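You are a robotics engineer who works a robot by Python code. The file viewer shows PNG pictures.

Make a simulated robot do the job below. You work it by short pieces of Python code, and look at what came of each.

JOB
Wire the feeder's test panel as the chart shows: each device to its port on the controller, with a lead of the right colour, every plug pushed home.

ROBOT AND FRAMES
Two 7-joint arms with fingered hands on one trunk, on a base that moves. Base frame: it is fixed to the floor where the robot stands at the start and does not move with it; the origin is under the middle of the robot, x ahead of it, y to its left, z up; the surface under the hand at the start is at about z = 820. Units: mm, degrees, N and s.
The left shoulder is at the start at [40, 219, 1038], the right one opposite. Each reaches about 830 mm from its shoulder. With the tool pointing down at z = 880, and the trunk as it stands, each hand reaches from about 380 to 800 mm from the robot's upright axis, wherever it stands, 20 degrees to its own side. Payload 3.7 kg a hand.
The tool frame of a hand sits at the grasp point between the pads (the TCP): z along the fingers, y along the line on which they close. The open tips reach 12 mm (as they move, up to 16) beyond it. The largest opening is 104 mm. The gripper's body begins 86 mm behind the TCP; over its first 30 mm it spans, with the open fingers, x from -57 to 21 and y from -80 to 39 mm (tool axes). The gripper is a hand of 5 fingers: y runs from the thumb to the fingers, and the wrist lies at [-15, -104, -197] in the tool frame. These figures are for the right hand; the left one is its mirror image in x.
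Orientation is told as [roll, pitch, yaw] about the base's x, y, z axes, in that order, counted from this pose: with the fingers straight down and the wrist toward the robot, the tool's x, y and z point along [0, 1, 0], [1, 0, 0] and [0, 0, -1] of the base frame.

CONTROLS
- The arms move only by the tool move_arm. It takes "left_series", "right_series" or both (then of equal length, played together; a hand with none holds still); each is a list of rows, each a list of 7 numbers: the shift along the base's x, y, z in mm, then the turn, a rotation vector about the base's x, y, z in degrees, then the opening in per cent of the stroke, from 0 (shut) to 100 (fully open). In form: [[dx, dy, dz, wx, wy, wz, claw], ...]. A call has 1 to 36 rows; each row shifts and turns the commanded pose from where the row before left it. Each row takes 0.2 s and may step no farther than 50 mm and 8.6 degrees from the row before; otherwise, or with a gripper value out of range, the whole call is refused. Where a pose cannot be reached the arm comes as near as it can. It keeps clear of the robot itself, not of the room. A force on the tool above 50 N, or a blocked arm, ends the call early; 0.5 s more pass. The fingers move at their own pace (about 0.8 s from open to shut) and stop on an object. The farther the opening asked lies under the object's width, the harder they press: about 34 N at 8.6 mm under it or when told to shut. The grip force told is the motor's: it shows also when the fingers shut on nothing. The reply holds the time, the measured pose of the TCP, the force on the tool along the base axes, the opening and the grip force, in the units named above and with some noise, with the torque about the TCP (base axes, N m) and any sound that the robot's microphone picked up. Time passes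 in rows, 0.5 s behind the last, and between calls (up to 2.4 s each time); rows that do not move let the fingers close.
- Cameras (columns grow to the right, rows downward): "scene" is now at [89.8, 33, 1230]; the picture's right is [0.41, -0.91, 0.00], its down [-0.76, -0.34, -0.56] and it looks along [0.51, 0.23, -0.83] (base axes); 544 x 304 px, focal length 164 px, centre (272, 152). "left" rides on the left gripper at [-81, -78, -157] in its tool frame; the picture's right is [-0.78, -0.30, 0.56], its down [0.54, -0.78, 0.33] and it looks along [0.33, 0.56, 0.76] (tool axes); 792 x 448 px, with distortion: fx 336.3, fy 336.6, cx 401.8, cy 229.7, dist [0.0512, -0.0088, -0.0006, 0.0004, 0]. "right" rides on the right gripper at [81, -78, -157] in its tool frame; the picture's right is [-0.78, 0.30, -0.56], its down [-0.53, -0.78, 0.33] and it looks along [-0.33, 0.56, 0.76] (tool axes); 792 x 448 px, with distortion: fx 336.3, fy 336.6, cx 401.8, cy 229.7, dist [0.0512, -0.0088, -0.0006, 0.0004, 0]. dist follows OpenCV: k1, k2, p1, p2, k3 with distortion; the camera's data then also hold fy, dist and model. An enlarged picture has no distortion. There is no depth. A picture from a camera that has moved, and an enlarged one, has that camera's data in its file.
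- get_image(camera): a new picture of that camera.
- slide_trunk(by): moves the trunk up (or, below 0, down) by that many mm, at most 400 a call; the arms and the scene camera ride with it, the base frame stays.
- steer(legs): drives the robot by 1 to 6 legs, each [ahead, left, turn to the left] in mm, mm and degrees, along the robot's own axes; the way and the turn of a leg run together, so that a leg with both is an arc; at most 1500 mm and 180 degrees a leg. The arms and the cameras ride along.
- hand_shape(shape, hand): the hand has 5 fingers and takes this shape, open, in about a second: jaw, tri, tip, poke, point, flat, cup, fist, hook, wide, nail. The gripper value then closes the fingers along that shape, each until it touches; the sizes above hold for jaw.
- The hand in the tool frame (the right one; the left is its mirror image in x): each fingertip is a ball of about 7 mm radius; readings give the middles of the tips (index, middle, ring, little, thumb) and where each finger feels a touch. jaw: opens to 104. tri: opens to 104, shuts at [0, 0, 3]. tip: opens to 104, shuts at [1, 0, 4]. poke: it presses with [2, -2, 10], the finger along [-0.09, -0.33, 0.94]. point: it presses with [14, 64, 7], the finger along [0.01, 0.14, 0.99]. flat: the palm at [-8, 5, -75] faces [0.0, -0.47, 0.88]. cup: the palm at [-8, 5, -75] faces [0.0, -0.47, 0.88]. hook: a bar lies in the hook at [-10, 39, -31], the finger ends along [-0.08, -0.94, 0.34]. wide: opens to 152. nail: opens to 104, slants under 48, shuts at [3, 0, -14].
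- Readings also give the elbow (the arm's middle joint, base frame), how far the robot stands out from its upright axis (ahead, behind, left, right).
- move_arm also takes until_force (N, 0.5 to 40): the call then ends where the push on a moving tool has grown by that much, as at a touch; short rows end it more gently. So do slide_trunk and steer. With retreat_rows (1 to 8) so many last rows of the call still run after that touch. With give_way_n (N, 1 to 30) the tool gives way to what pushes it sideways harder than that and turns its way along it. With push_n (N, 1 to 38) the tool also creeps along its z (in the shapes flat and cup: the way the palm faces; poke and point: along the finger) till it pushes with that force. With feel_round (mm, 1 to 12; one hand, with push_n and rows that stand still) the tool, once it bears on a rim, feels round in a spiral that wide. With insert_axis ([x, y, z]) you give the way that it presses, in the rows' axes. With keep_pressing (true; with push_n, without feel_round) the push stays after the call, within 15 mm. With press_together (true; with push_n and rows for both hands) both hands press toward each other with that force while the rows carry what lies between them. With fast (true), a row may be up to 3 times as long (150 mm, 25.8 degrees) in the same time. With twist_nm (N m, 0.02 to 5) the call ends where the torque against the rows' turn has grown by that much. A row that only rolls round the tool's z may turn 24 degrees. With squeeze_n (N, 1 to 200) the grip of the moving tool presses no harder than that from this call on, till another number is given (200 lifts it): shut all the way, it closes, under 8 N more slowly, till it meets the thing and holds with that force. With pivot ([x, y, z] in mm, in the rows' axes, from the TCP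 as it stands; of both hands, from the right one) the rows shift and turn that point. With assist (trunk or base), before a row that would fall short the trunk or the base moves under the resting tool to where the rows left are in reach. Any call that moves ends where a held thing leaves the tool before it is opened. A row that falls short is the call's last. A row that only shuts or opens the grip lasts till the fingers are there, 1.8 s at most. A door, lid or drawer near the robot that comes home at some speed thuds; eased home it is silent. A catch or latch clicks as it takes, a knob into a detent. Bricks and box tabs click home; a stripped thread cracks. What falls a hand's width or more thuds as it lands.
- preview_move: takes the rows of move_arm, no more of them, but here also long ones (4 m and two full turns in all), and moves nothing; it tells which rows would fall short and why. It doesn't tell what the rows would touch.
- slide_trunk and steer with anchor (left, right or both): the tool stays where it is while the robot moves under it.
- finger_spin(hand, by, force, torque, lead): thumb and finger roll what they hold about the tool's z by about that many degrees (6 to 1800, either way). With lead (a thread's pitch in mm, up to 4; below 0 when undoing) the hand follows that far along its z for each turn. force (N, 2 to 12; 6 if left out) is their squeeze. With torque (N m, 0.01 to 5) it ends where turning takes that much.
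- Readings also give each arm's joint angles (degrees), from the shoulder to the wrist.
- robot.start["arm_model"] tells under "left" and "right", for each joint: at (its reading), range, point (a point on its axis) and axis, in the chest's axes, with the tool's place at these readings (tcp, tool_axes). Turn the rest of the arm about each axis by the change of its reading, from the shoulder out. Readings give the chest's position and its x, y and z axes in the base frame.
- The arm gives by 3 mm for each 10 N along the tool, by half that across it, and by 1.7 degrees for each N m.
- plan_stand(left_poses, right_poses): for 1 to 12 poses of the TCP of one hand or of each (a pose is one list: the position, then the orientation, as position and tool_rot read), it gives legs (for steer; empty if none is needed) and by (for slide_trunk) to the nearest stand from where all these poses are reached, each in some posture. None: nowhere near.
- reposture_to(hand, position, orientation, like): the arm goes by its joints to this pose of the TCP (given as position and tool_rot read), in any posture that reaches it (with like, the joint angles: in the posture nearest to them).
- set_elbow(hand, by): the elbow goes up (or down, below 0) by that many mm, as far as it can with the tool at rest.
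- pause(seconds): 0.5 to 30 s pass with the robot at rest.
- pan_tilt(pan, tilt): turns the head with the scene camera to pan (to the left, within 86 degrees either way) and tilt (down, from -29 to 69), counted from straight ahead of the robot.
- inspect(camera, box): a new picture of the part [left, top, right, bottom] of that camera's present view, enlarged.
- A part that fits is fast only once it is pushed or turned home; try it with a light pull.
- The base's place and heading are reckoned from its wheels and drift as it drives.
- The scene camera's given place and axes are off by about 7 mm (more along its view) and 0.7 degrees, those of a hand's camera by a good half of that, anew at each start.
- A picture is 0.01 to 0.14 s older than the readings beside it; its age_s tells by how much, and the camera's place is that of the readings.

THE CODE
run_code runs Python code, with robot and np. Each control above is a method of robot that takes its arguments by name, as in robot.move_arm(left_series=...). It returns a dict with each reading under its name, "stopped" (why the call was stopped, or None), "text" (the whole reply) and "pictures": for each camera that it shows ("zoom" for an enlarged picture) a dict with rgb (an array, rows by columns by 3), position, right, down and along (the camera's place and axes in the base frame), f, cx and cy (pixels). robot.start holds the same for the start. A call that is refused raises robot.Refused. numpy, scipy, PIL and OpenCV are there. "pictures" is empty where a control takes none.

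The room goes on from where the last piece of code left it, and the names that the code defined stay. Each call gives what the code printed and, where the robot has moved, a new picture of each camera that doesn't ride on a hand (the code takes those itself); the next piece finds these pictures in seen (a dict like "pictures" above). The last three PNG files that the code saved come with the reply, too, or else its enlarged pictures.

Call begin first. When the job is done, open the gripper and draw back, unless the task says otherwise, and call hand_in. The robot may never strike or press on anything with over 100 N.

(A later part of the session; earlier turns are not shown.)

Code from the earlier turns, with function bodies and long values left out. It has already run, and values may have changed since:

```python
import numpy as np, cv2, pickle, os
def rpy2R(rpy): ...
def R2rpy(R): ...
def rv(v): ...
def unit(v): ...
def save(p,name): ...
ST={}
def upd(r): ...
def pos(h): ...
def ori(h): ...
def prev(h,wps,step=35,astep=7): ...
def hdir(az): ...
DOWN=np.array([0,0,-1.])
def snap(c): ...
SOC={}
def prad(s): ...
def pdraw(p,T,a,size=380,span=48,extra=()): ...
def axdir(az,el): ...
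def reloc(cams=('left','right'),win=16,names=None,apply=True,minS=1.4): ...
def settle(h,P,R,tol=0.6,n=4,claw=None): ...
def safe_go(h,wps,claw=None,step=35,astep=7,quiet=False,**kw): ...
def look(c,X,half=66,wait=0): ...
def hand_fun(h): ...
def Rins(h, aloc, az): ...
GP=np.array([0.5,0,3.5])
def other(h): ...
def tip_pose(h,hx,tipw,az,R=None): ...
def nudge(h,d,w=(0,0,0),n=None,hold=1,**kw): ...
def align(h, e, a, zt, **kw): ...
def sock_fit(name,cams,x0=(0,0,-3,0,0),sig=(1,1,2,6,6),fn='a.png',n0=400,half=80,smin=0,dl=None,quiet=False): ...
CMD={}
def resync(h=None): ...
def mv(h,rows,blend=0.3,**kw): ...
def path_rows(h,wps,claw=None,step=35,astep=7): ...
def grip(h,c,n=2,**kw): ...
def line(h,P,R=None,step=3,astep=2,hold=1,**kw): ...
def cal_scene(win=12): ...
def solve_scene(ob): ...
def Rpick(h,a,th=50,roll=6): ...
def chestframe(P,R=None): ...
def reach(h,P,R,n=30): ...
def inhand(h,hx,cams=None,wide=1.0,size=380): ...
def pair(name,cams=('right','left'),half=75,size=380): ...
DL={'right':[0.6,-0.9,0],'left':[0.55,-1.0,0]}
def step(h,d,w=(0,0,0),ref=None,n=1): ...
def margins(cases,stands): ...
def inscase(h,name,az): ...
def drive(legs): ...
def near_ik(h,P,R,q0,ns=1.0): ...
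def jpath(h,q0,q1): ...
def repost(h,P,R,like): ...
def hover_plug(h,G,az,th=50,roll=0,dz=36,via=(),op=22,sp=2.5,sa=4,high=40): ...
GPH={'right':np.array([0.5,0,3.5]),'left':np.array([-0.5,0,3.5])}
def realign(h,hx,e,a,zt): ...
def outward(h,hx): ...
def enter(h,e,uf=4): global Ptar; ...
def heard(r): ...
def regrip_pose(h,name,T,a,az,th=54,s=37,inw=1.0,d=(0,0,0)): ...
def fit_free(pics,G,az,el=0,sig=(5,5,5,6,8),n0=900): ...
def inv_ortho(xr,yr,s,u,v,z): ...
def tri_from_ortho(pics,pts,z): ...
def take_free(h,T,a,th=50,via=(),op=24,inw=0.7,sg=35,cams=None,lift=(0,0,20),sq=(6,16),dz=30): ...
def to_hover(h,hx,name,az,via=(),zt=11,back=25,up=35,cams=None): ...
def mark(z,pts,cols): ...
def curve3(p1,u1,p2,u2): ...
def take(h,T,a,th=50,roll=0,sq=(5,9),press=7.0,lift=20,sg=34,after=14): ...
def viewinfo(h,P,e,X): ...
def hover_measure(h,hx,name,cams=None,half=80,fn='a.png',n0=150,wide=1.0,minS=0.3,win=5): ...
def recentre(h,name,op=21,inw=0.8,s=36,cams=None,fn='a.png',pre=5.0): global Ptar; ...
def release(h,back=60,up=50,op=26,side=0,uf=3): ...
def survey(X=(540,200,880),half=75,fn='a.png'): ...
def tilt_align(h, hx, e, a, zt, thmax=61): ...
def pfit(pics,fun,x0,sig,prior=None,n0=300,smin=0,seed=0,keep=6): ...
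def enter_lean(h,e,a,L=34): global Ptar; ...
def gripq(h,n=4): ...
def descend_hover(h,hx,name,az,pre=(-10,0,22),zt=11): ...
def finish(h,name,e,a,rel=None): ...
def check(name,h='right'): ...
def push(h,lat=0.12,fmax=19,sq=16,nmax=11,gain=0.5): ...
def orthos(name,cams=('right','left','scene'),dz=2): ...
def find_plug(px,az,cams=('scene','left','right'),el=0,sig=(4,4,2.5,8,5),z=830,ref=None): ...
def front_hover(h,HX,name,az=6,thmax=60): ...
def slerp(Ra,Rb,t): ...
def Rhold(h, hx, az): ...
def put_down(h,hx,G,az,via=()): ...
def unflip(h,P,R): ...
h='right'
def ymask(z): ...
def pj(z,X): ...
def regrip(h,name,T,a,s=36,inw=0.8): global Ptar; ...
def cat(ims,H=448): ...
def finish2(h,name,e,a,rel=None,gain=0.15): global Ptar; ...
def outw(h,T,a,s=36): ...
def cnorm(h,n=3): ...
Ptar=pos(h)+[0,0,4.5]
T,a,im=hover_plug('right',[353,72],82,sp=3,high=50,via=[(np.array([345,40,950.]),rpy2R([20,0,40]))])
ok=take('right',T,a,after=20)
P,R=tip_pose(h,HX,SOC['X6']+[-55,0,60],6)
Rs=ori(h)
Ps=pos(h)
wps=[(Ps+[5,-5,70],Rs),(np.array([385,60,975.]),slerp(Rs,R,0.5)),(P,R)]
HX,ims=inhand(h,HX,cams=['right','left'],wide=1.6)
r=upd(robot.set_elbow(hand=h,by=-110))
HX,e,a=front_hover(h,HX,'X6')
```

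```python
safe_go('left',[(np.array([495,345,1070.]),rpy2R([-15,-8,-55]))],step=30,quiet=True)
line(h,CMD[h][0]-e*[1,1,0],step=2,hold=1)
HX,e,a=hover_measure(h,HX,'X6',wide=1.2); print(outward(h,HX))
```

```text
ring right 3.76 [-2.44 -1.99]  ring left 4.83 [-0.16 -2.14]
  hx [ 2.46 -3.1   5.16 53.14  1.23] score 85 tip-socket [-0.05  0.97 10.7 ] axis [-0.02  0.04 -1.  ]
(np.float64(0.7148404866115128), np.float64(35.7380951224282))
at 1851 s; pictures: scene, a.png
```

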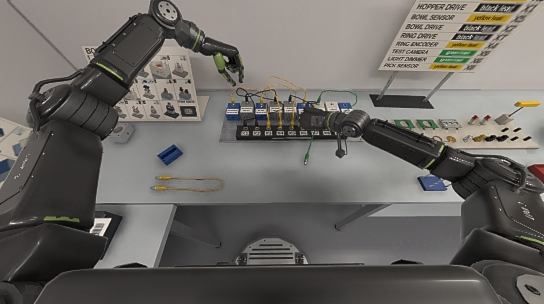

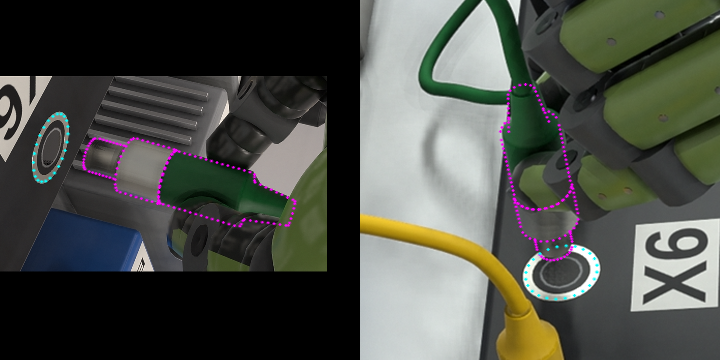

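```python
def finish3(h,name,e,a,rel=None,gain=0.3,entered=False):
    global Ptar
    if not entered:
        if np.hypot(a[0],a[1])>0.09: enter_lean(h,e,a)
        else:
            grip(h,0,n=1,squeeze_n=11); d=enter(h,e)
            if d>-2.2: print('NOT ENTERED?'); sock_fit(name,[h,other(h)],x0=(0,0,-1,0,0),sig=(1.5,1.5,2,4,4),dl=DL); return False
    recentre(h,name)
    f=ori(h)[:,2].copy(); f[2]=0; f=unit(f)
    for k in range(2):
        c=cnorm(h,4)
        if -1.7<c<0.25: break
        sh=np.clip((c+0.7)*2.0,-3,3); print('  reshift',round(sh,1))
        grip(h,21); nudge(h,sh*f,n=1,hold=1,blend=0)
        for q in (6,16): r=grip(h,0,n=3,squeeze_n=q)
        print('  closed',r[h+'_grip_width'],r[h+'_gripper_force'])
    L=[]
    for k in range(2):
        upd(robot.pause(seconds=0.5))
        T,a=sock_fit(name,[h,other(h)],x0=(0,0,-5,0,0),sig=(1,1,1.5,4,4),smin=5,dl=DL,n0=300); L.append(-a[:2]/-a[2])
    lean=np.mean(L,0)
    if np.linalg.norm(lean)>0.03: nudge(h,np.r_[-0.9*lean*31,0],n=1,hold=1,blend=0)
    Ptar=pos(h)+[0,0,4.5]
    ok=push(h,lat=0.1,gain=gain,sq=18,nmax=8,fmax=15.5)
    if ok and rel is not None: release(h,**rel)
    return ok
ok=finish3(h,'X6',e,a,rel=dict(back=60,up=50,op=23)); print(ok)
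check('X6')
```

```text
above [ 0.05 -0.13  2.6 ] 9.6
  entered [ 0.15 -0.83 -3.9 ] stopped True [-1.0, 0.1, 0.3] 9.7 4.9
  pre-push 5.5 N at -6.2
  tip-socket [ 0.29 -0.22 -4.53] lean x,y [-1.54 -1.91] score 79
  regrip shift f 2.4 y -0.9 z 1.1
  closed 8.4 15.8 [[3.5, 7.3, 3.8], None, None, None, [0.9, -7.8, 2.7]] [-0.36, 1.22, 0.14]
  contact offsets outward [ 0.1 -0.2] up [ 0.4 -0.5]
  tip-socket [ 0.07 -1.01 -4.27] lean x,y [-2.17 -0.44] score 70
  tip-socket [ 0.21 -1.01 -4.25] lean x,y [-2.22 -0.93] score 70
  push -6.4:4.9(-1.0,-0.6) -6.8:7.8(-0.8,-0.5) -7.9:9.0(-0.3,-0.9) -7.9:10.3(-0.1,-0.2) -11.5:9.7(0.8,-0.8) ['heard: snap'] | w 7.4 
  seat force [-1.87, 0.99, 10.6] unloaded [0.29, 2.36, 0.33] 
  clear [-0.5, -0.2, -0.9]  
True
at 1883 s; pictures: scene, a.png, b.png
```

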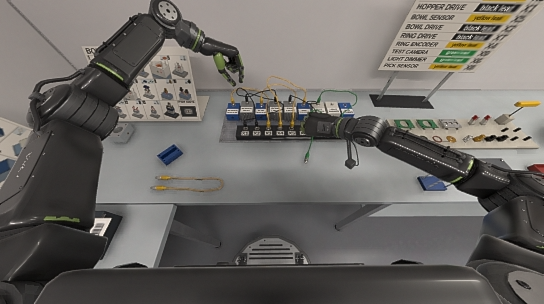

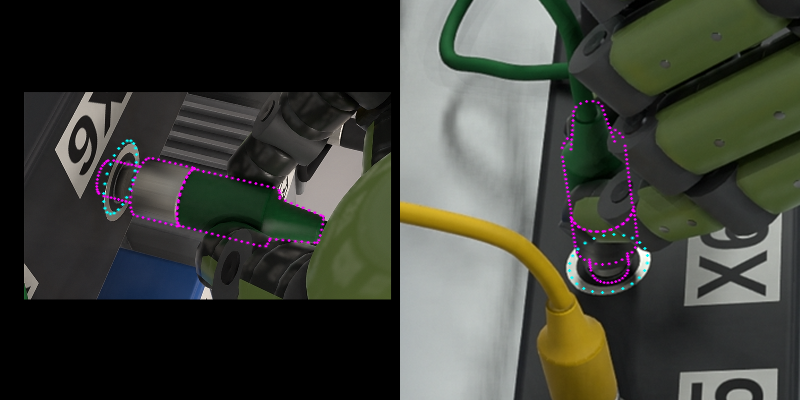

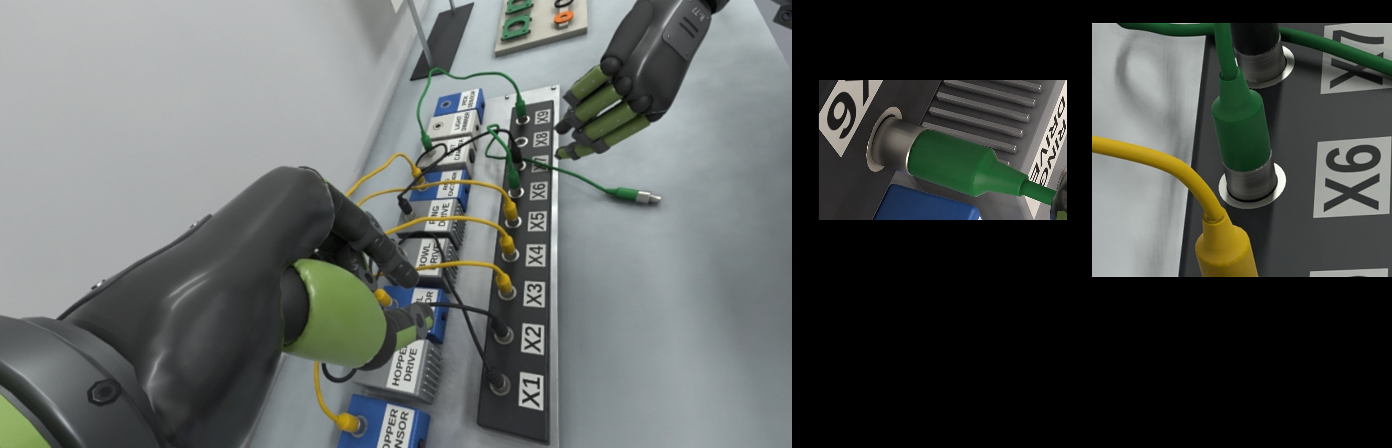

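```python
r=line(h,CMD[h][0]+[-20,-20,90],step=8,hold=0,until_force=3); print(r['stopped'],pos(h))
safe_go(h,[(np.array([400,-60,1040.]),rpy2R([-10,0,85]))],step=25,quiet=True)
pl,pr_,zs=survey((480,30,870),55)
T,a,x,ims=find_plug([0,0],170,cams=('scene','left'),ref=[348,68,829],sig=(6,6,2.5,8,5))
save(cat(ims+[look('right',[520,40,890],110)['rgb']],380),'c.png')
```

```text
None [ 420.    61.4 1026.9]
plug [374.78  76.25 828.8  161.4    4.64] score 98 tip [342.66  87.05 831.55]
at 1890 s; pictures: scene, a.png, b.png, c.png
```

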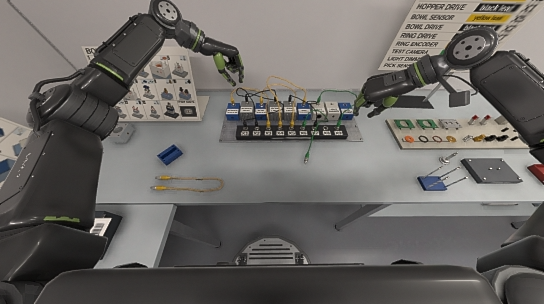

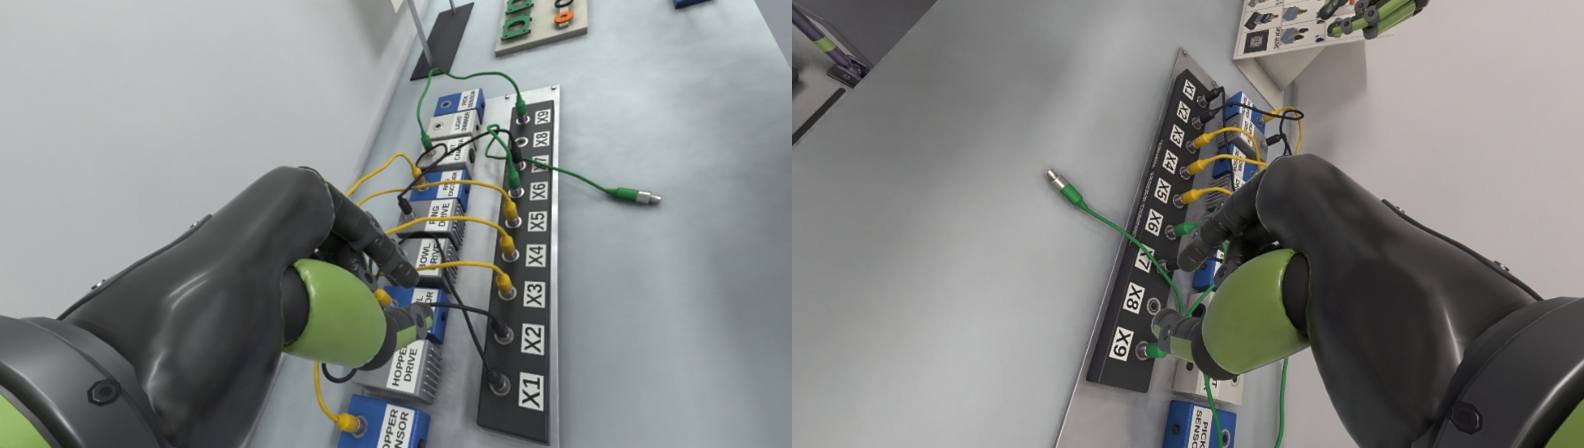

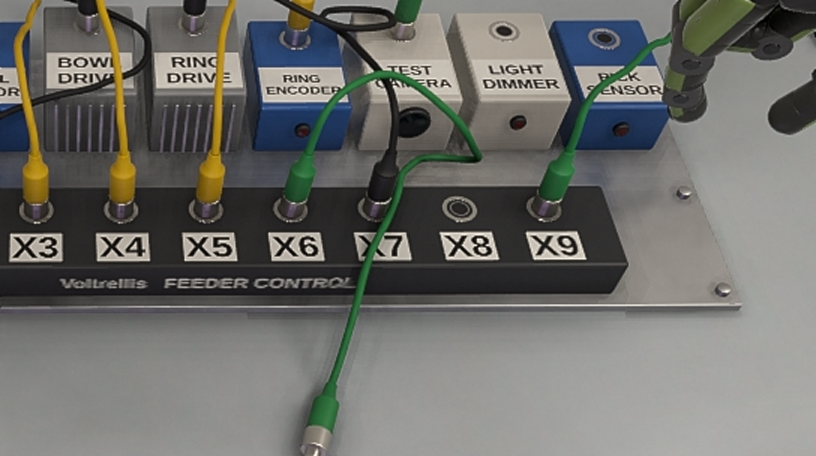

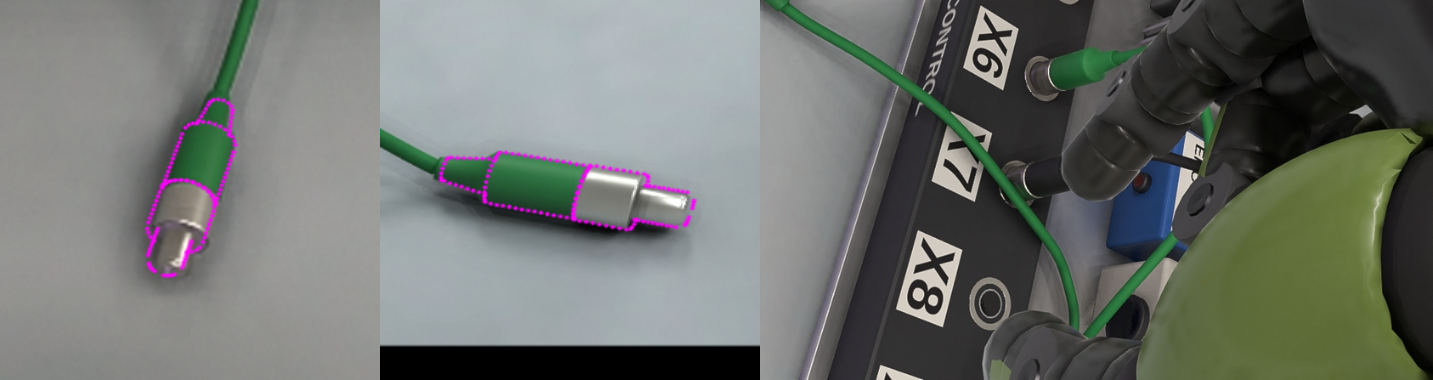

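```python
T,a,im=hover_plug('right',[374,76],161,th=85,sp=3,high=70,dz=40)
ok=take('right',T,a,th=85,after=0,lift=12)
sp=gripq('right',2); print(ok,sp)
if sp>12:
    line(h,CMD[h][0]+[-44,10,2],step=5,hold=0)
    r=line(h,CMD[h][0]+[0,0,-18],step=2.5,hold=0,until_force=2); print(pos(h))
grip(h,26); line(h,CMD[h][0]+[0,0,25],step=5,hold=0); line(h,CMD[h][0]+[0,-10,50],step=20,hold=1)
T,a,x,ims=find_plug([0,0],161,cams=('scene','right'),ref=[331,86,829],sig=(4,4,2.5,8,5))
save(cat([im]+ims,380),'a.png')
```

```text
plug [374.93  74.79 165.21] score 61 q [62.7, 54.1, -74.5, 100.5, 93.6, -53.7, -27.1] elbow [157.8, -260.2, 1098.3]
touch at [376.5  74.7 831.9] rel [-0.17  0.37 -0.04] True rot err [ 0.24 -0.27 -0.21]
pressed [ 1.43  0.47 -0.54] F 6.1 [[2.8, 16.4, 12.1], None, None, None, [0.0, -18.6, 12.6]]
closed 5 8.6 4.8 [[1.9, 7.0, 7.7], None, None, None, [-0.1, -13.9, 7.4]] [-0.47, -1.11, 9.07]
closed 9 5.9 8.9 [[0.1, 5.0, 4.3], None, None, None, [-0.1, -13.4, 8.3]] [-0.74, -1.94, 9.48]
lifted 5.4 9.0 [1.4, 9.1, 4.3] [0.1, -13.9, 3.7] 
  contacts [0.85 5.   3.9 ] [ 0.2  -8.55  3.6 ] span 13.6 gf 8.8
True 13.568898260359976
[331.3  83.4 833.6]
plug [354.38  87.4  833.11 138.44 -10.36] score 10 tip [329.35 109.59 826.99]
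at 1913 s; pictures: scene, a.png
```

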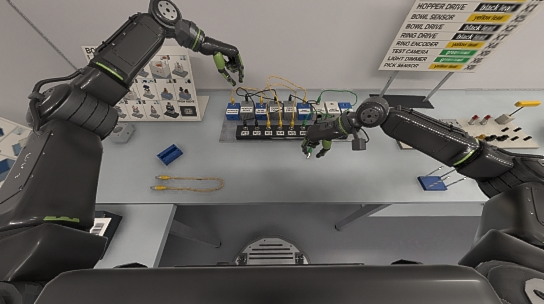

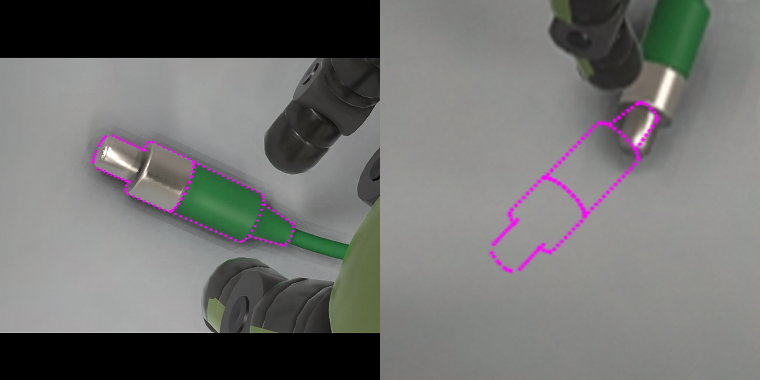

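```python
safe_go(h,[(np.array([350,-20,990.]),rpy2R([0,0,80]))],step=25,quiet=True)
pl,pr_,zs=survey((460,50,860),50)
T,a,x,ims=find_plug([0,0],165,cams=('scene','left','right'),ref=[380,76,829],sig=(6,6,2.5,8,5))
save(cat(ims+[look('left',[500,40,880],100)['rgb']],380),'c.png')
```

```text
plug [395.81  65.57 834.03 158.12  -7.65] score 97 tip [364.54  78.13 829.5 ]
at 1915 s; pictures: scene, a.png, b.png, c.png
```

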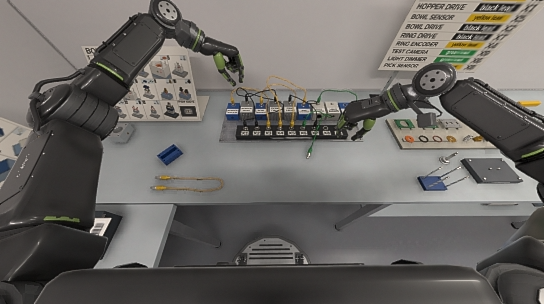

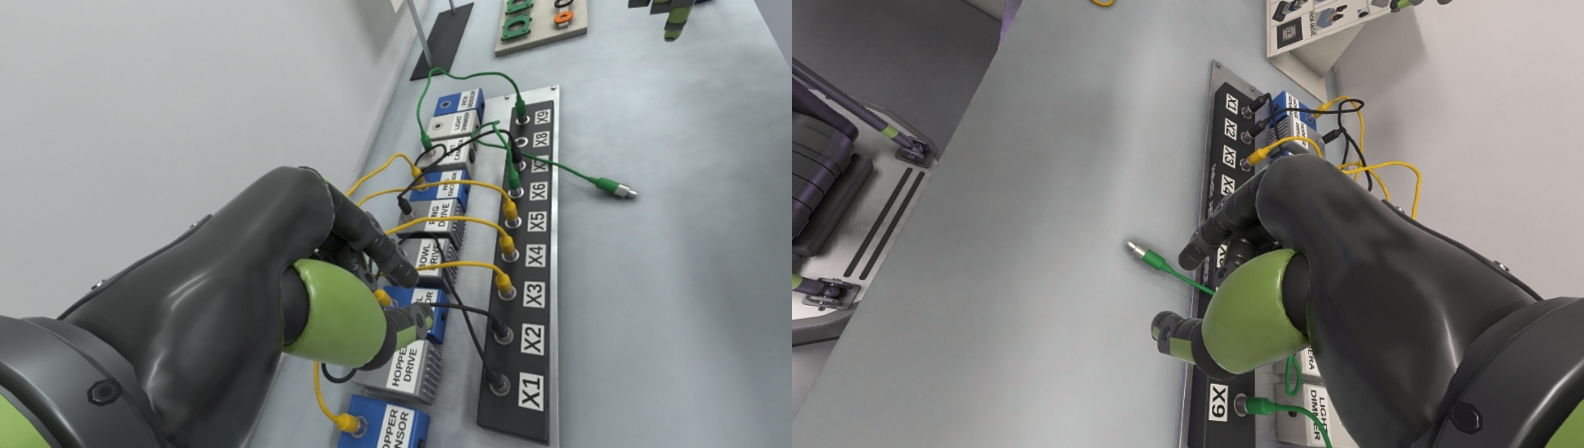

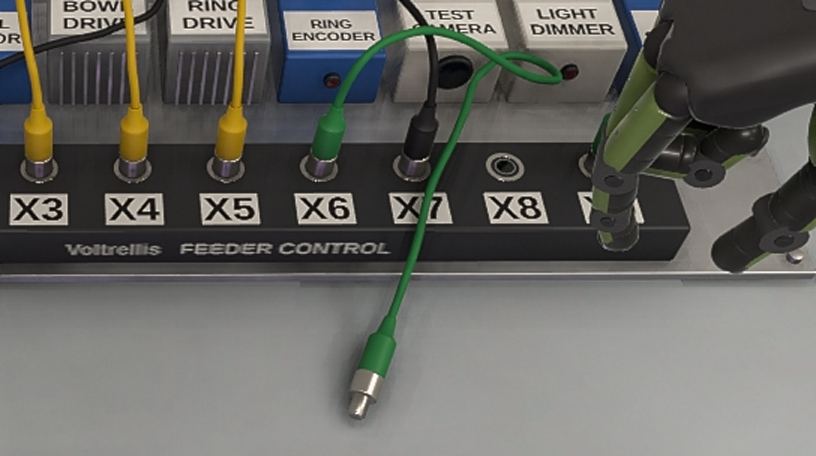

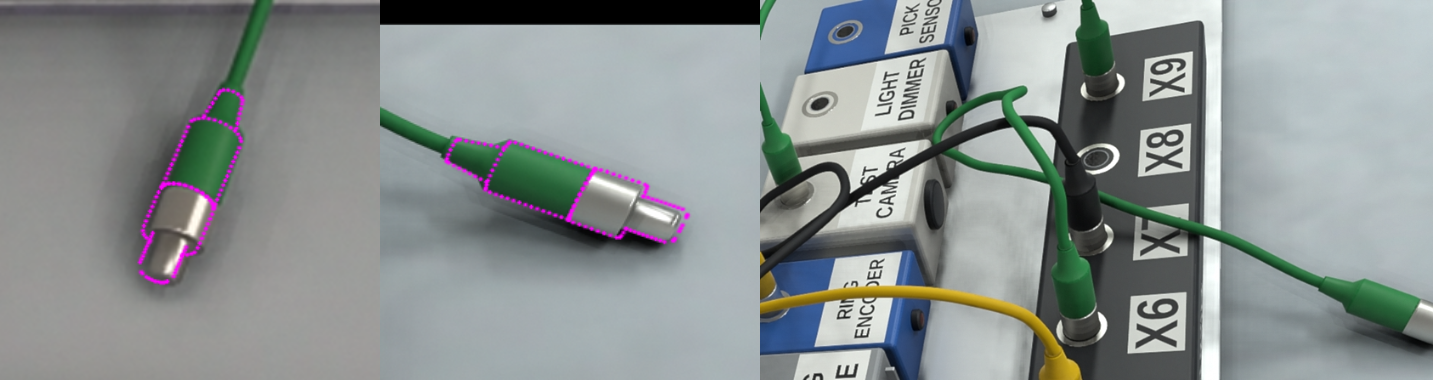

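```python
G=T-34*a; Rp=Rpick(h,hdir(158),88,0); Pg=G-Rp@GP
safe_go(h,[(Pg+[0,0,90]-17*Rp[:,1],Rp),(Pg+[0,0,38]-16*Rp[:,1],Rp)],claw=22,step=25,quiet=True)
upd(robot.pause(seconds=0.5))
pics=[look('right',G,95),look('left',G,60)]
T,a,x=fit_free(pics,G,158,-7,sig=(2,2,2,4,4),n0=500)
save(cat([pdraw(z,T,a,380) for z in pics],380),'a.png')
```

```text
(pics, G, az, el=0, sig=(5, 5, 5, 6, 8), n0=900)
plug [396.65  63.67 832.42 161.27 -13.29] score 123 tip [365.31  74.29 824.61]
at 1918 s; pictures: scene, a.png
```

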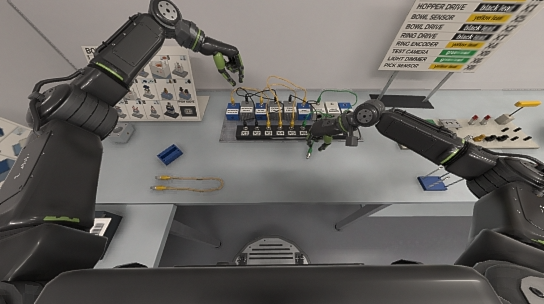

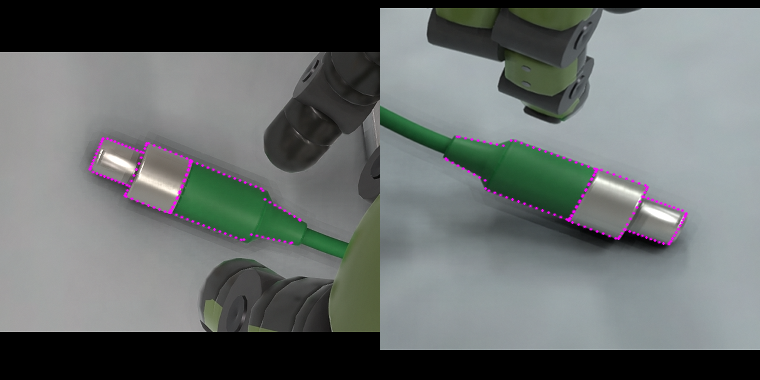

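```python
ims=take_free(h,T,a,th=62,op=22,inw=0.9,sq=(5,9),lift=(-3,1,18))
r=grip(h,0,n=3,squeeze_n=20); gripq(h,3)
HX,i2=inhand('right',[0,0.3,5,62,0],cams=['right','left'],wide=1.5)
save(cat(ims+i2,340),'a.png')
```

```text
plug [395.84  63.73 833.33 161.27 -13.7 ] score 113 tip [364.56  74.34 825.27]
at [-0.04  1.18  0.74] None None
closed 5 7.6 5.1 [[0.9, 7.5, 4.3], None, None, None, [0.0, -6.7, 2.3]] [0.12, 0.14, 0.11]
closed 9 7.5 8.8 [[1.5, 6.8, 4.5], None, None, None, [0.1, -7.5, 2.5]] [-0.3, 0.2, -0.26]
lifted 6.9 8.3 None
  contacts [0.77 7.7  3.9 ] [ 0.37 -5.63  2.77] span 13.4 gf 19.5
in hand [ 1.91 -0.82  4.06 62.13 -2.44] score 67 outward -0.3 held at 35.5 w 5.5 gf 20.1
at 1929 s; pictures: scene, a.png
```

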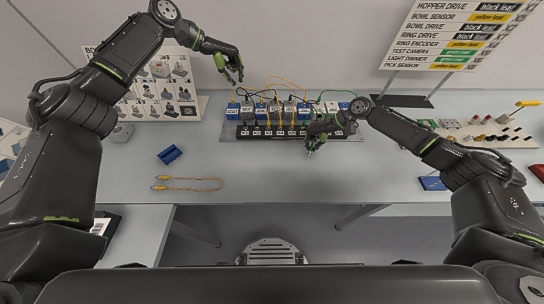

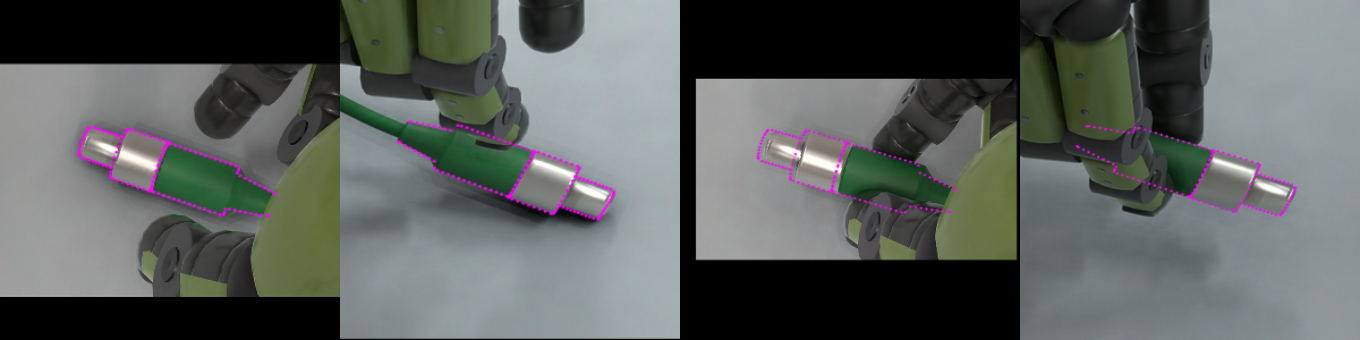

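```python
safe_go('left',[(np.array([430,345,1110.]),rpy2R([-12,-12,-55]))],step=30,quiet=True)
Tl,al=hand_fun(h)[1](HX); Ri=Rins(h,al,42)
Rs=ori(h); Ps=pos(h)
safe_go(h,[(Ps+[0,-15,80],Rs),(np.array([410,30,1040.]),slerp(Rs,Ri,0.4)),(np.array([440,60,1150.]),Ri)],step=18,astep=6)
HX,ims=inhand(h,HX,cams=['right'],wide=2)
drive([[125,-55,0]])
IM=reloc(cams=('left',),win=9)
pl,pr_,zs=survey((580,0,930),75)
save(cat(ims,380),'c.png'); print(pos(h),pos('left'))
```

```text
right t 1934.5 P [442.3, 58.1, 1149.2] rpy [-62.3, -2.6, 130.4] F [-0.7, 0.7, -0.7] T [-0.01, 0.02, -0.03] w 5.3 gf 20.2 q [64.4, 55.2, -40.2, 95.5, 124.4, -66.0, -114.2] 
   > right_touch: [[0.9, 6.5, 4.1], -, -, -, [-0.1, -6.8, 3.3]]
   > right joints allow a turn about the tool's z of: [110.0, -120.0]
   elbow [155.0, -265.8, 1117.5]
in hand [-0.89  0.27  0.03 60.18 -2.45] score 50 outward -2.5 held at 31.8 w 5.3 gf 19.5
drive None [27.3, 138.9, 5.1] []
left [-0.45 -1.04  0.  ] 15
reloc [-0.28 -0.84  0.07] n 5 res 0.28022018298251233
[ 569.7   16.6 1150.1] [ 560.6  303.4 1110.2]
at 1939 s; pictures: scene, a.png, b.png, c.png
```

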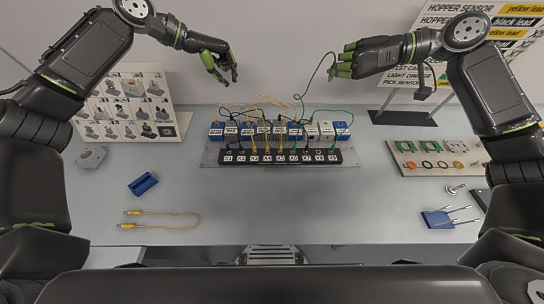

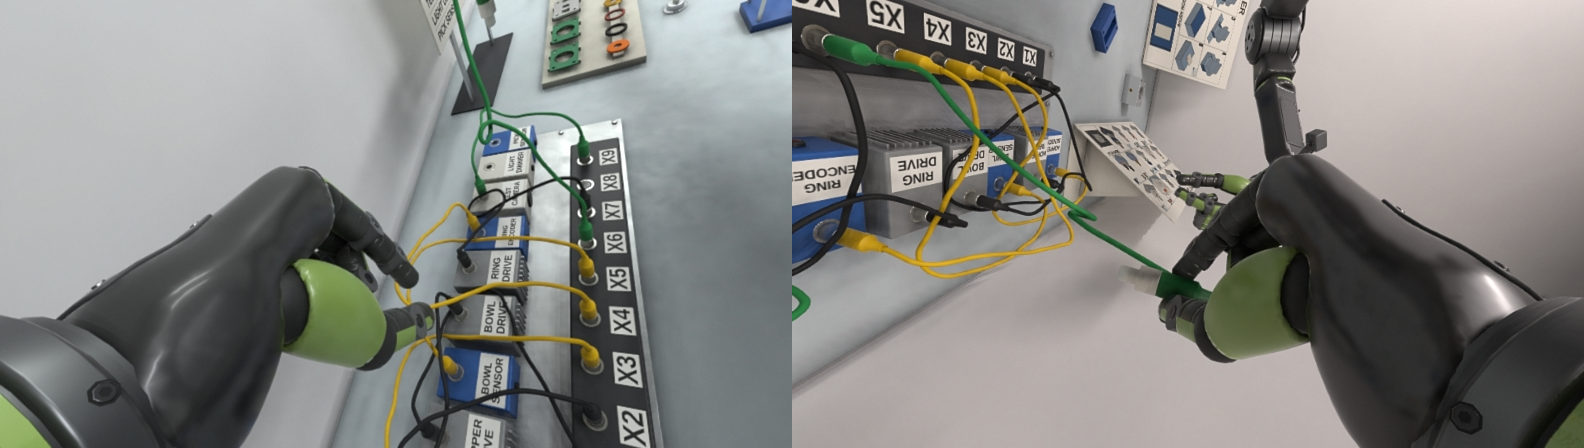

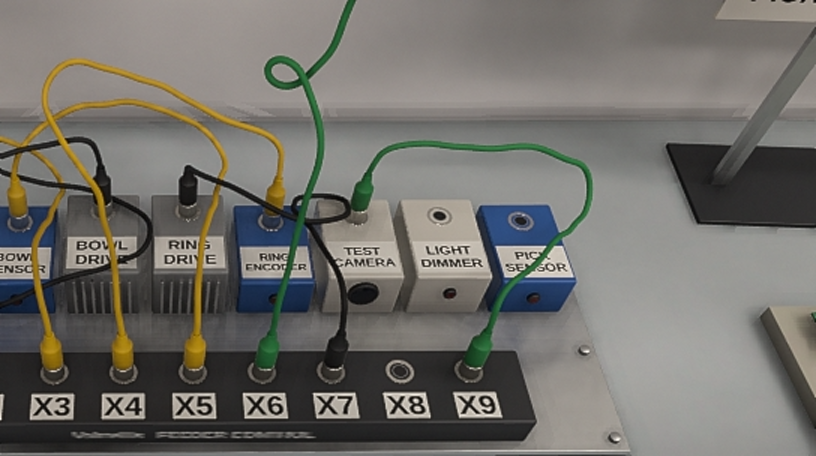

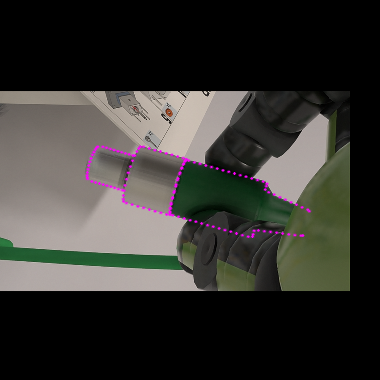

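```python
HX=np.array([1.0,-0.3,3.0,61,-2.4])
P,R=tip_pose(h,HX,SOC['D8']+[0,0,11],42); print(P)
safe_go(h,[(P+[-25,20,170],R),(P+[-15,0,100],R)],step=16,astep=6)
safe_go('left',[(np.array([575,260,1085.]),rpy2R([-12,-12,-55]))],step=30,quiet=True)
HX,ims=inhand(h,HX,cams=['right','left'],wide=2)
pl,pr_,zs=survey((620,-40,920),55)
save(cat(ims+orthos('D8'),336),'c.png')
```

```text
[652.51 -47.62 918.01]
right t 1941.4 P [640.0, -48.0, 1017.9] rpy [-61.0, -2.6, 130.8] F [-0.9, -1.2, 0.1] T [0.02, 0.02, 0.01] w 5.6 gf 20.1 q [55.8, 48.5, -40.1, 69.0, 125.3, -75.9, -140.9] 
   > right_touch: [[1.1, 6.6, 3.8], -, -, -, [0.8, -7.1, 2.8]]
   > right joints allow a turn about the tool's z of: [140.0, -70.0]
   elbow [296.7, -285.7, 1074.1]
in hand [-0.09  0.16  3.16 63.81 -5.9 ] score 102 outward -0.2 held at 33.9 w 5.5 gf 19.8
at 1944 s; pictures: scene, a.png, b.png, c.png
```

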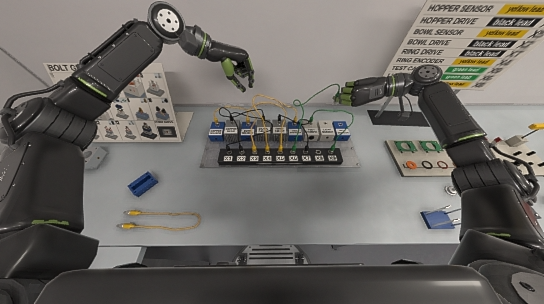

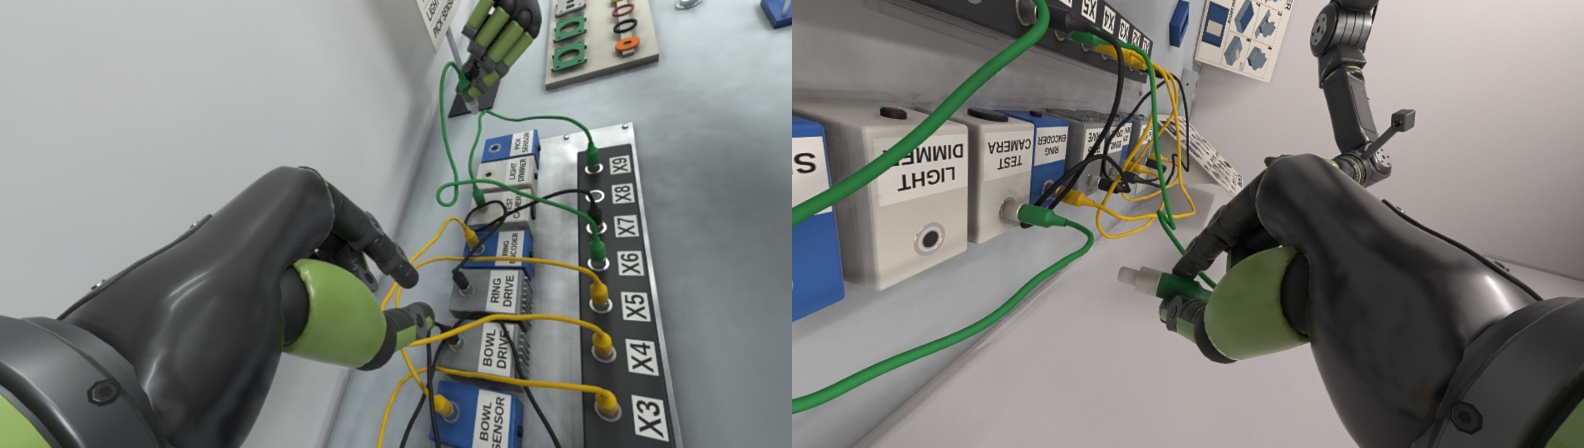

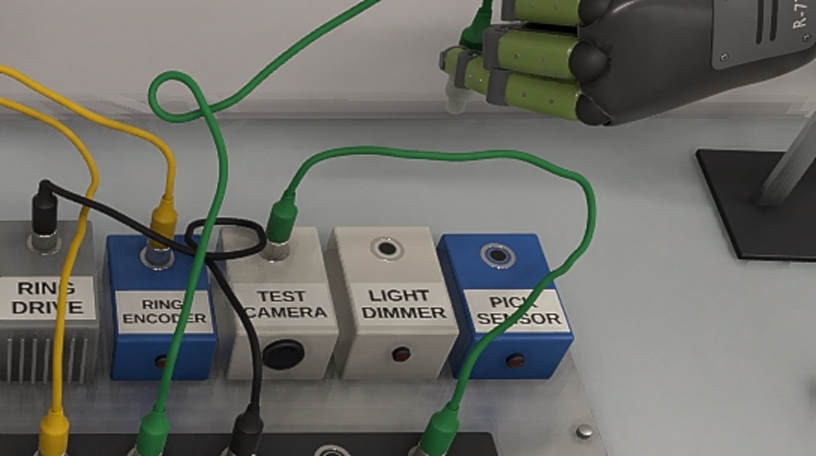

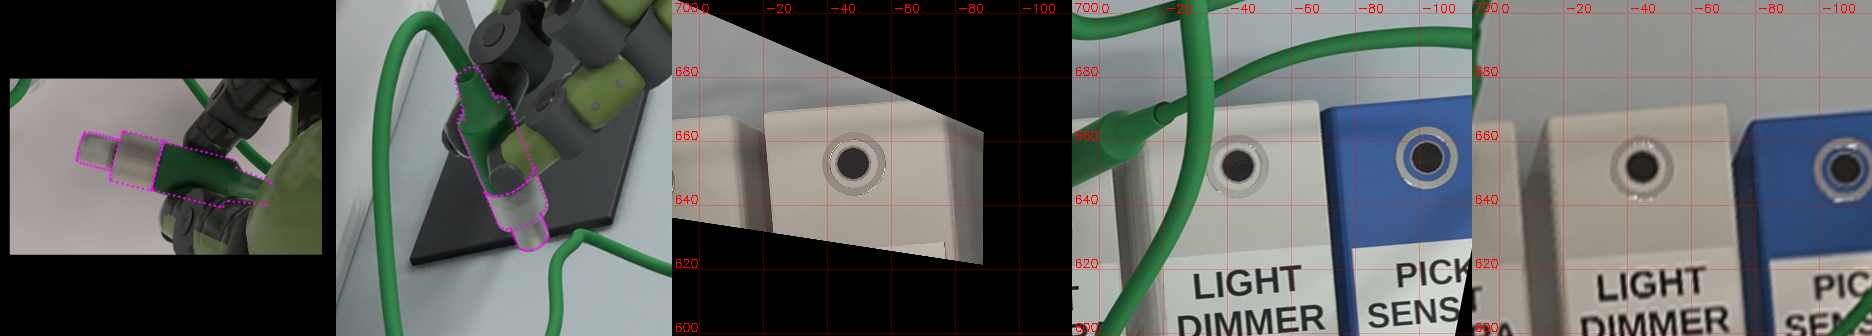

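```python
HX,e,a=descend_hover(h,HX,'D8',42,pre=(-18,0,12))
save(np.concatenate(orthos('D8'),1),'b.png')
```

```text
F [-0.1, 0.3, 1.0]
  ring right 2.04 [0.73 1.93]  ring left 3.12 [-0.91  1.02]
  hx [-0.73  0.08  6.06 63.37 -2.22] score 96 tip-socket [ 0.13  2.67 11.61] axis [-0.04  0.06 -1.  ]
  outward 2.5 held at 34.3 w 5.6 gf 19.5 q [48.0, 41.6, -38.7, 55.7, 127.5, -75.1, -156.3]
at 1950 s; pictures: scene, a.png, b.png
```

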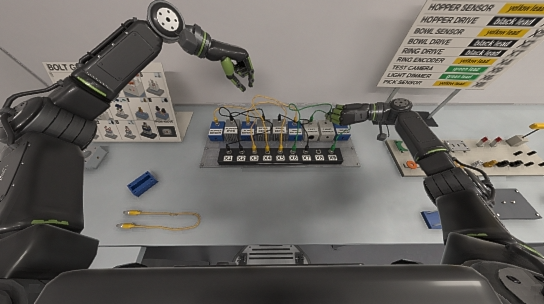

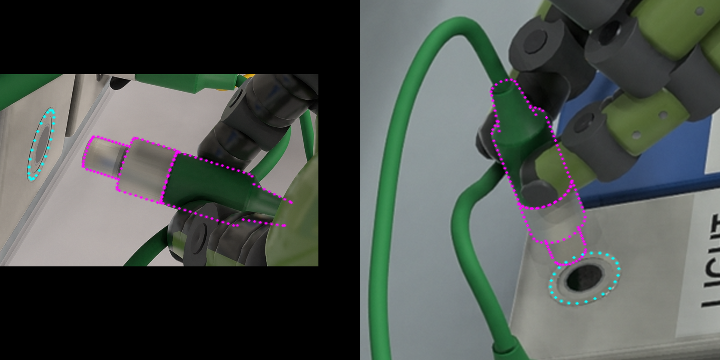

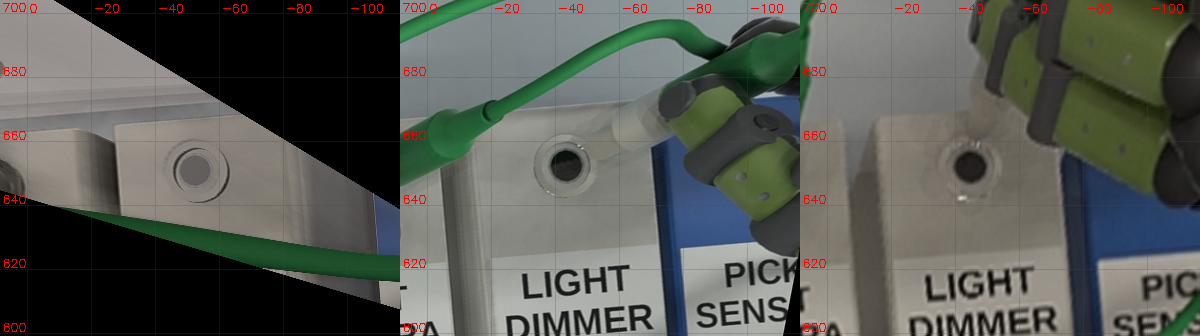

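```python
realign(h,HX,e,a*[0.8,0.8,1]/np.linalg.norm(a*[0.8,0.8,1]),7)
HX,e,a=hover_measure(h,HX,'D8',wide=1.2); print(outward(h,HX),ST[h+'_joint angles'])
save(np.concatenate(orthos('D8'),1),'b.png')
```

```text
ring right 2.15 [-2.88 -3.56]  ring left 2.97 [-1.02  1.04]
  hx [ 2.57 -1.34  0.27 63.29 -1.84] score 85 tip-socket [0.42 0.61 7.05] axis [-0.    0.02 -1.  ]
(np.float64(-4.188002545833992), np.float64(34.69271057179055)) [47.4, 42.4, -39.0, 58.1, 125.6, -73.4, -156.9]
at 1951 s; pictures: scene, a.png, b.png
```

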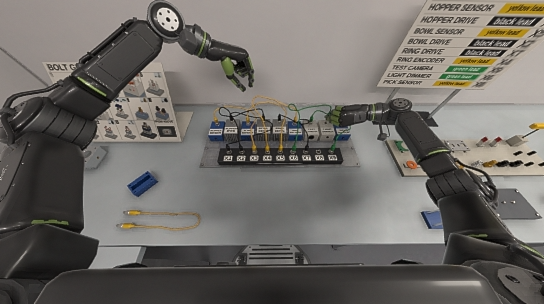

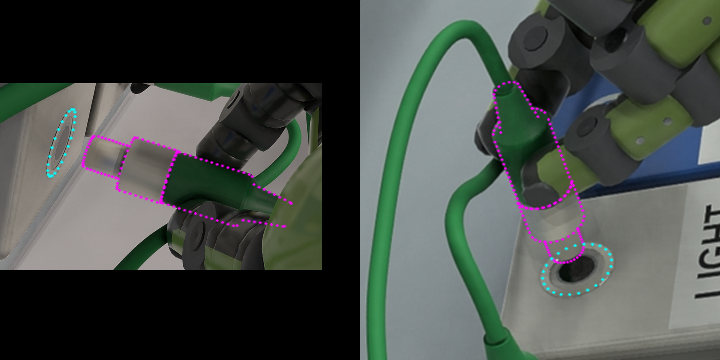

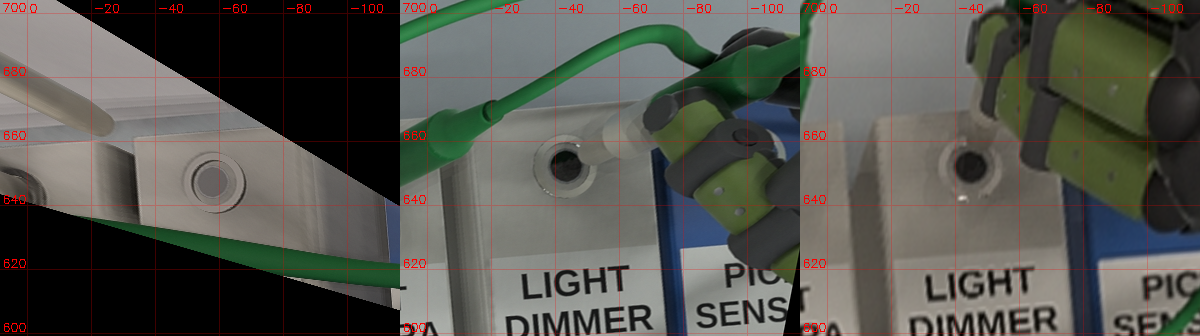

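```python
DL['right']=np.array([-0.8,-0.6,0])
ok=finish3(h,'D8',e,a,rel=dict(back=60,up=50,op=23)); print(ok)
check('D8')
```

```text
above [-0.88 -0.29  2.65] 5.0
  entered [-0.08 -0.89 -2.35] stopped True [-0.2, 1.0, 2.1] 5.0 10.4
  pre-push 6.0 N at -3.4
  tip-socket [-0.73  0.88 -1.62] lean x,y [ 7.22 11.85] score 81
Traceback (most recent call last):
  File "code249", line 3, in <module>
    ok=finish3(h,'D8',e,a,rel=dict(back=60,up=50,op=23)); print(ok)
  File "code239", line 9, in finish3
    recentre(h,name)
    ~~~~~~~~^^^^^^^^
  File "code92", line 14, in recentre
    if (T-SOC[name])[2]>-2.5 or a[2]>-0.96: raise RuntimeError('plug not standing in the socket')
                                            ^^^^^^^^^^^^^^^^^^^^^^^^^^^^^^^^^^^^^^^^^^^^^^^^^^^^^
RuntimeError: plug not standing in the socket
at 1960 s; pictures: scene, a.png
```

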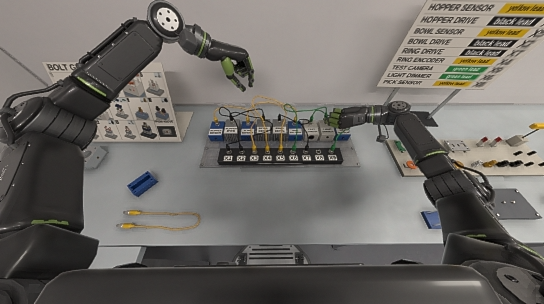

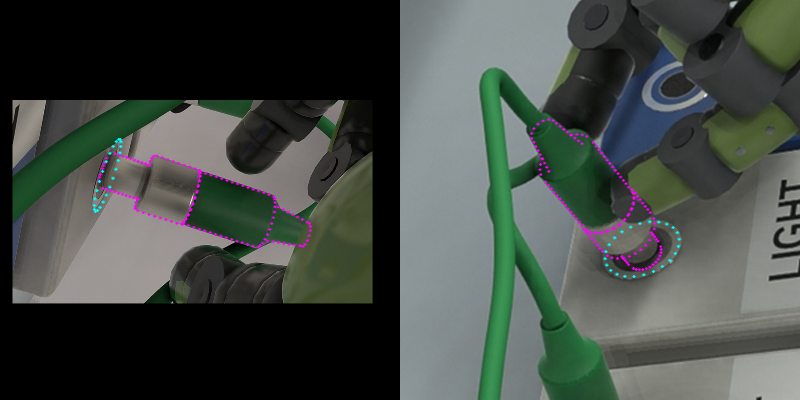

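```python
T,a=sock_fit('D8',['right','left'],x0=(-0.5,0.5,-1.6,7,12),sig=(0.8,0.8,1.0,4,4),smin=5,dl=DL,n0=400)
print(outw(h,T,a))
if a[2]<-0.92 and np.linalg.norm((T-SOC['D8'])[:2])<4:
    R=ori(h); f_=R[:,2].copy(); f_[2]=0; f_=unit(f_)
    G=T-35*a; P=G-R@GPH[h]+1.0*f_; print('shift',P-pos(h))
    line(h,P,CMD[h][1],step=2.5,hold=1)
    for q in (5,11): r=grip(h,0,n=3,squeeze_n=q)
    print(r[h+'_grip_width'],r[h+'_gripper_force'],r.get(h+'_touch'),r[h+'_mean force'])
    cnorm(h,2)
    T,a=sock_fit('D8',['right','left'],x0=(-0.5,0.5,-1.6,7,12),sig=(0.8,0.8,1.0,4,4),smin=5,dl=DL,n0=400,fn='b.png')
```

```text
tip-socket [-0.79  0.86 -1.62] lean x,y [ 7.35 11.81] score 85
held at 31.9 outward 10.2 side 3.4
shift [6.73 9.91 0.54]
5.9 5.2 [[1.6, 7.4, 2.0], None, None, None, [1.1, -6.8, 1.9]] [0.14, -0.28, -0.16]
  contact offsets outward [-2.3 -0.9] up [1.8 0.4]
  tip-socket [-1.24  1.25 -1.16] lean x,y [ 5.03 10.01] score 63
at 1965 s; pictures: scene, a.png, b.png
```

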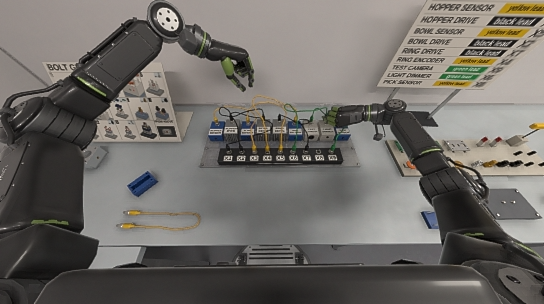

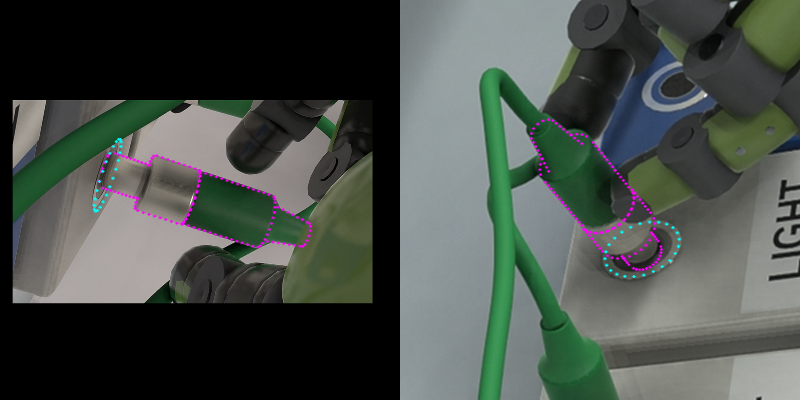

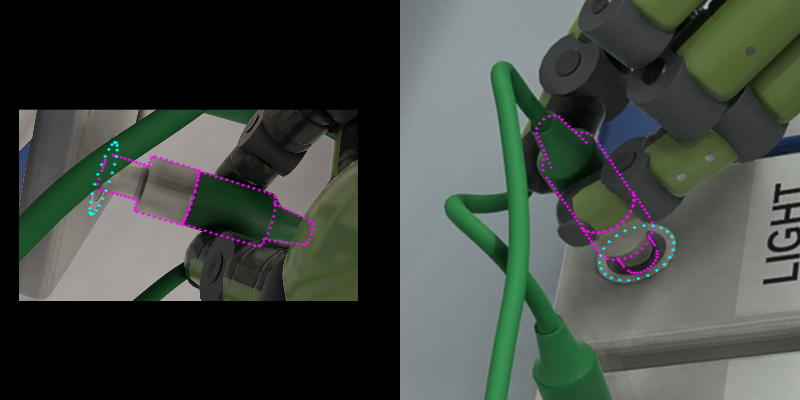

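```python
a_=unit([-np.tan(np.radians(6)),-np.tan(np.radians(10.7)),-1]); w=np.cross(a_,DOWN); w=unit(w)*np.degrees(np.arcsin(np.linalg.norm(w)))
Tp=SOC['D8']+[-0.5,0.5,-1.5]; Pc=CMD[h][0].copy(); Rc_=CMD[h][1].copy(); dz=0; F=0
for k in (0.25,0.5,0.75,1.0):
    dz-= 1.0 if F<2 else 0.3 if F<3.5 else 0
    r=line(h,Tp+rv(w*k)@(Pc-Tp)+[0,0,dz],rv(w*k)@Rc_,step=3,astep=3,hold=3); F=r[h+'_mean force'][2]; print(r[h+'_mean force'],r['stopped'])
for k in range(4):
    if F>4.5: break
    r=nudge(h,[0,0,-1.5],n=1,hold=3,blend=0); F=r[h+'_mean force'][2]; print(r[h+'_mean force'])
T,a=sock_fit('D8',['right','left'],x0=(0,0,-4,0,0),sig=(0.8,0.8,1.5,4,4),smin=5,dl=DL,n0=400); print(outw(h,T,a),R2rpy(ori(h))); cnorm(h,2)
```

```text
[0.21, -0.22, 0.15] None
[0.32, 0.37, 2.09] None
[0.1, 0.54, 3.1] None
[1.11, 0.21, 4.26] None
[1.01, 0.84, 5.71]
  tip-socket [ 0.9  -0.95 -9.28] lean x,y [-1.65 -5.54] score 30
held at 39.9 outward -6.1 side -4.8 [-75.1  -7.4 130.3]
  contact offsets outward [-4.  -2.7] up [ 0.9 -0.3]
at 1972 s; pictures: scene, a.png
```

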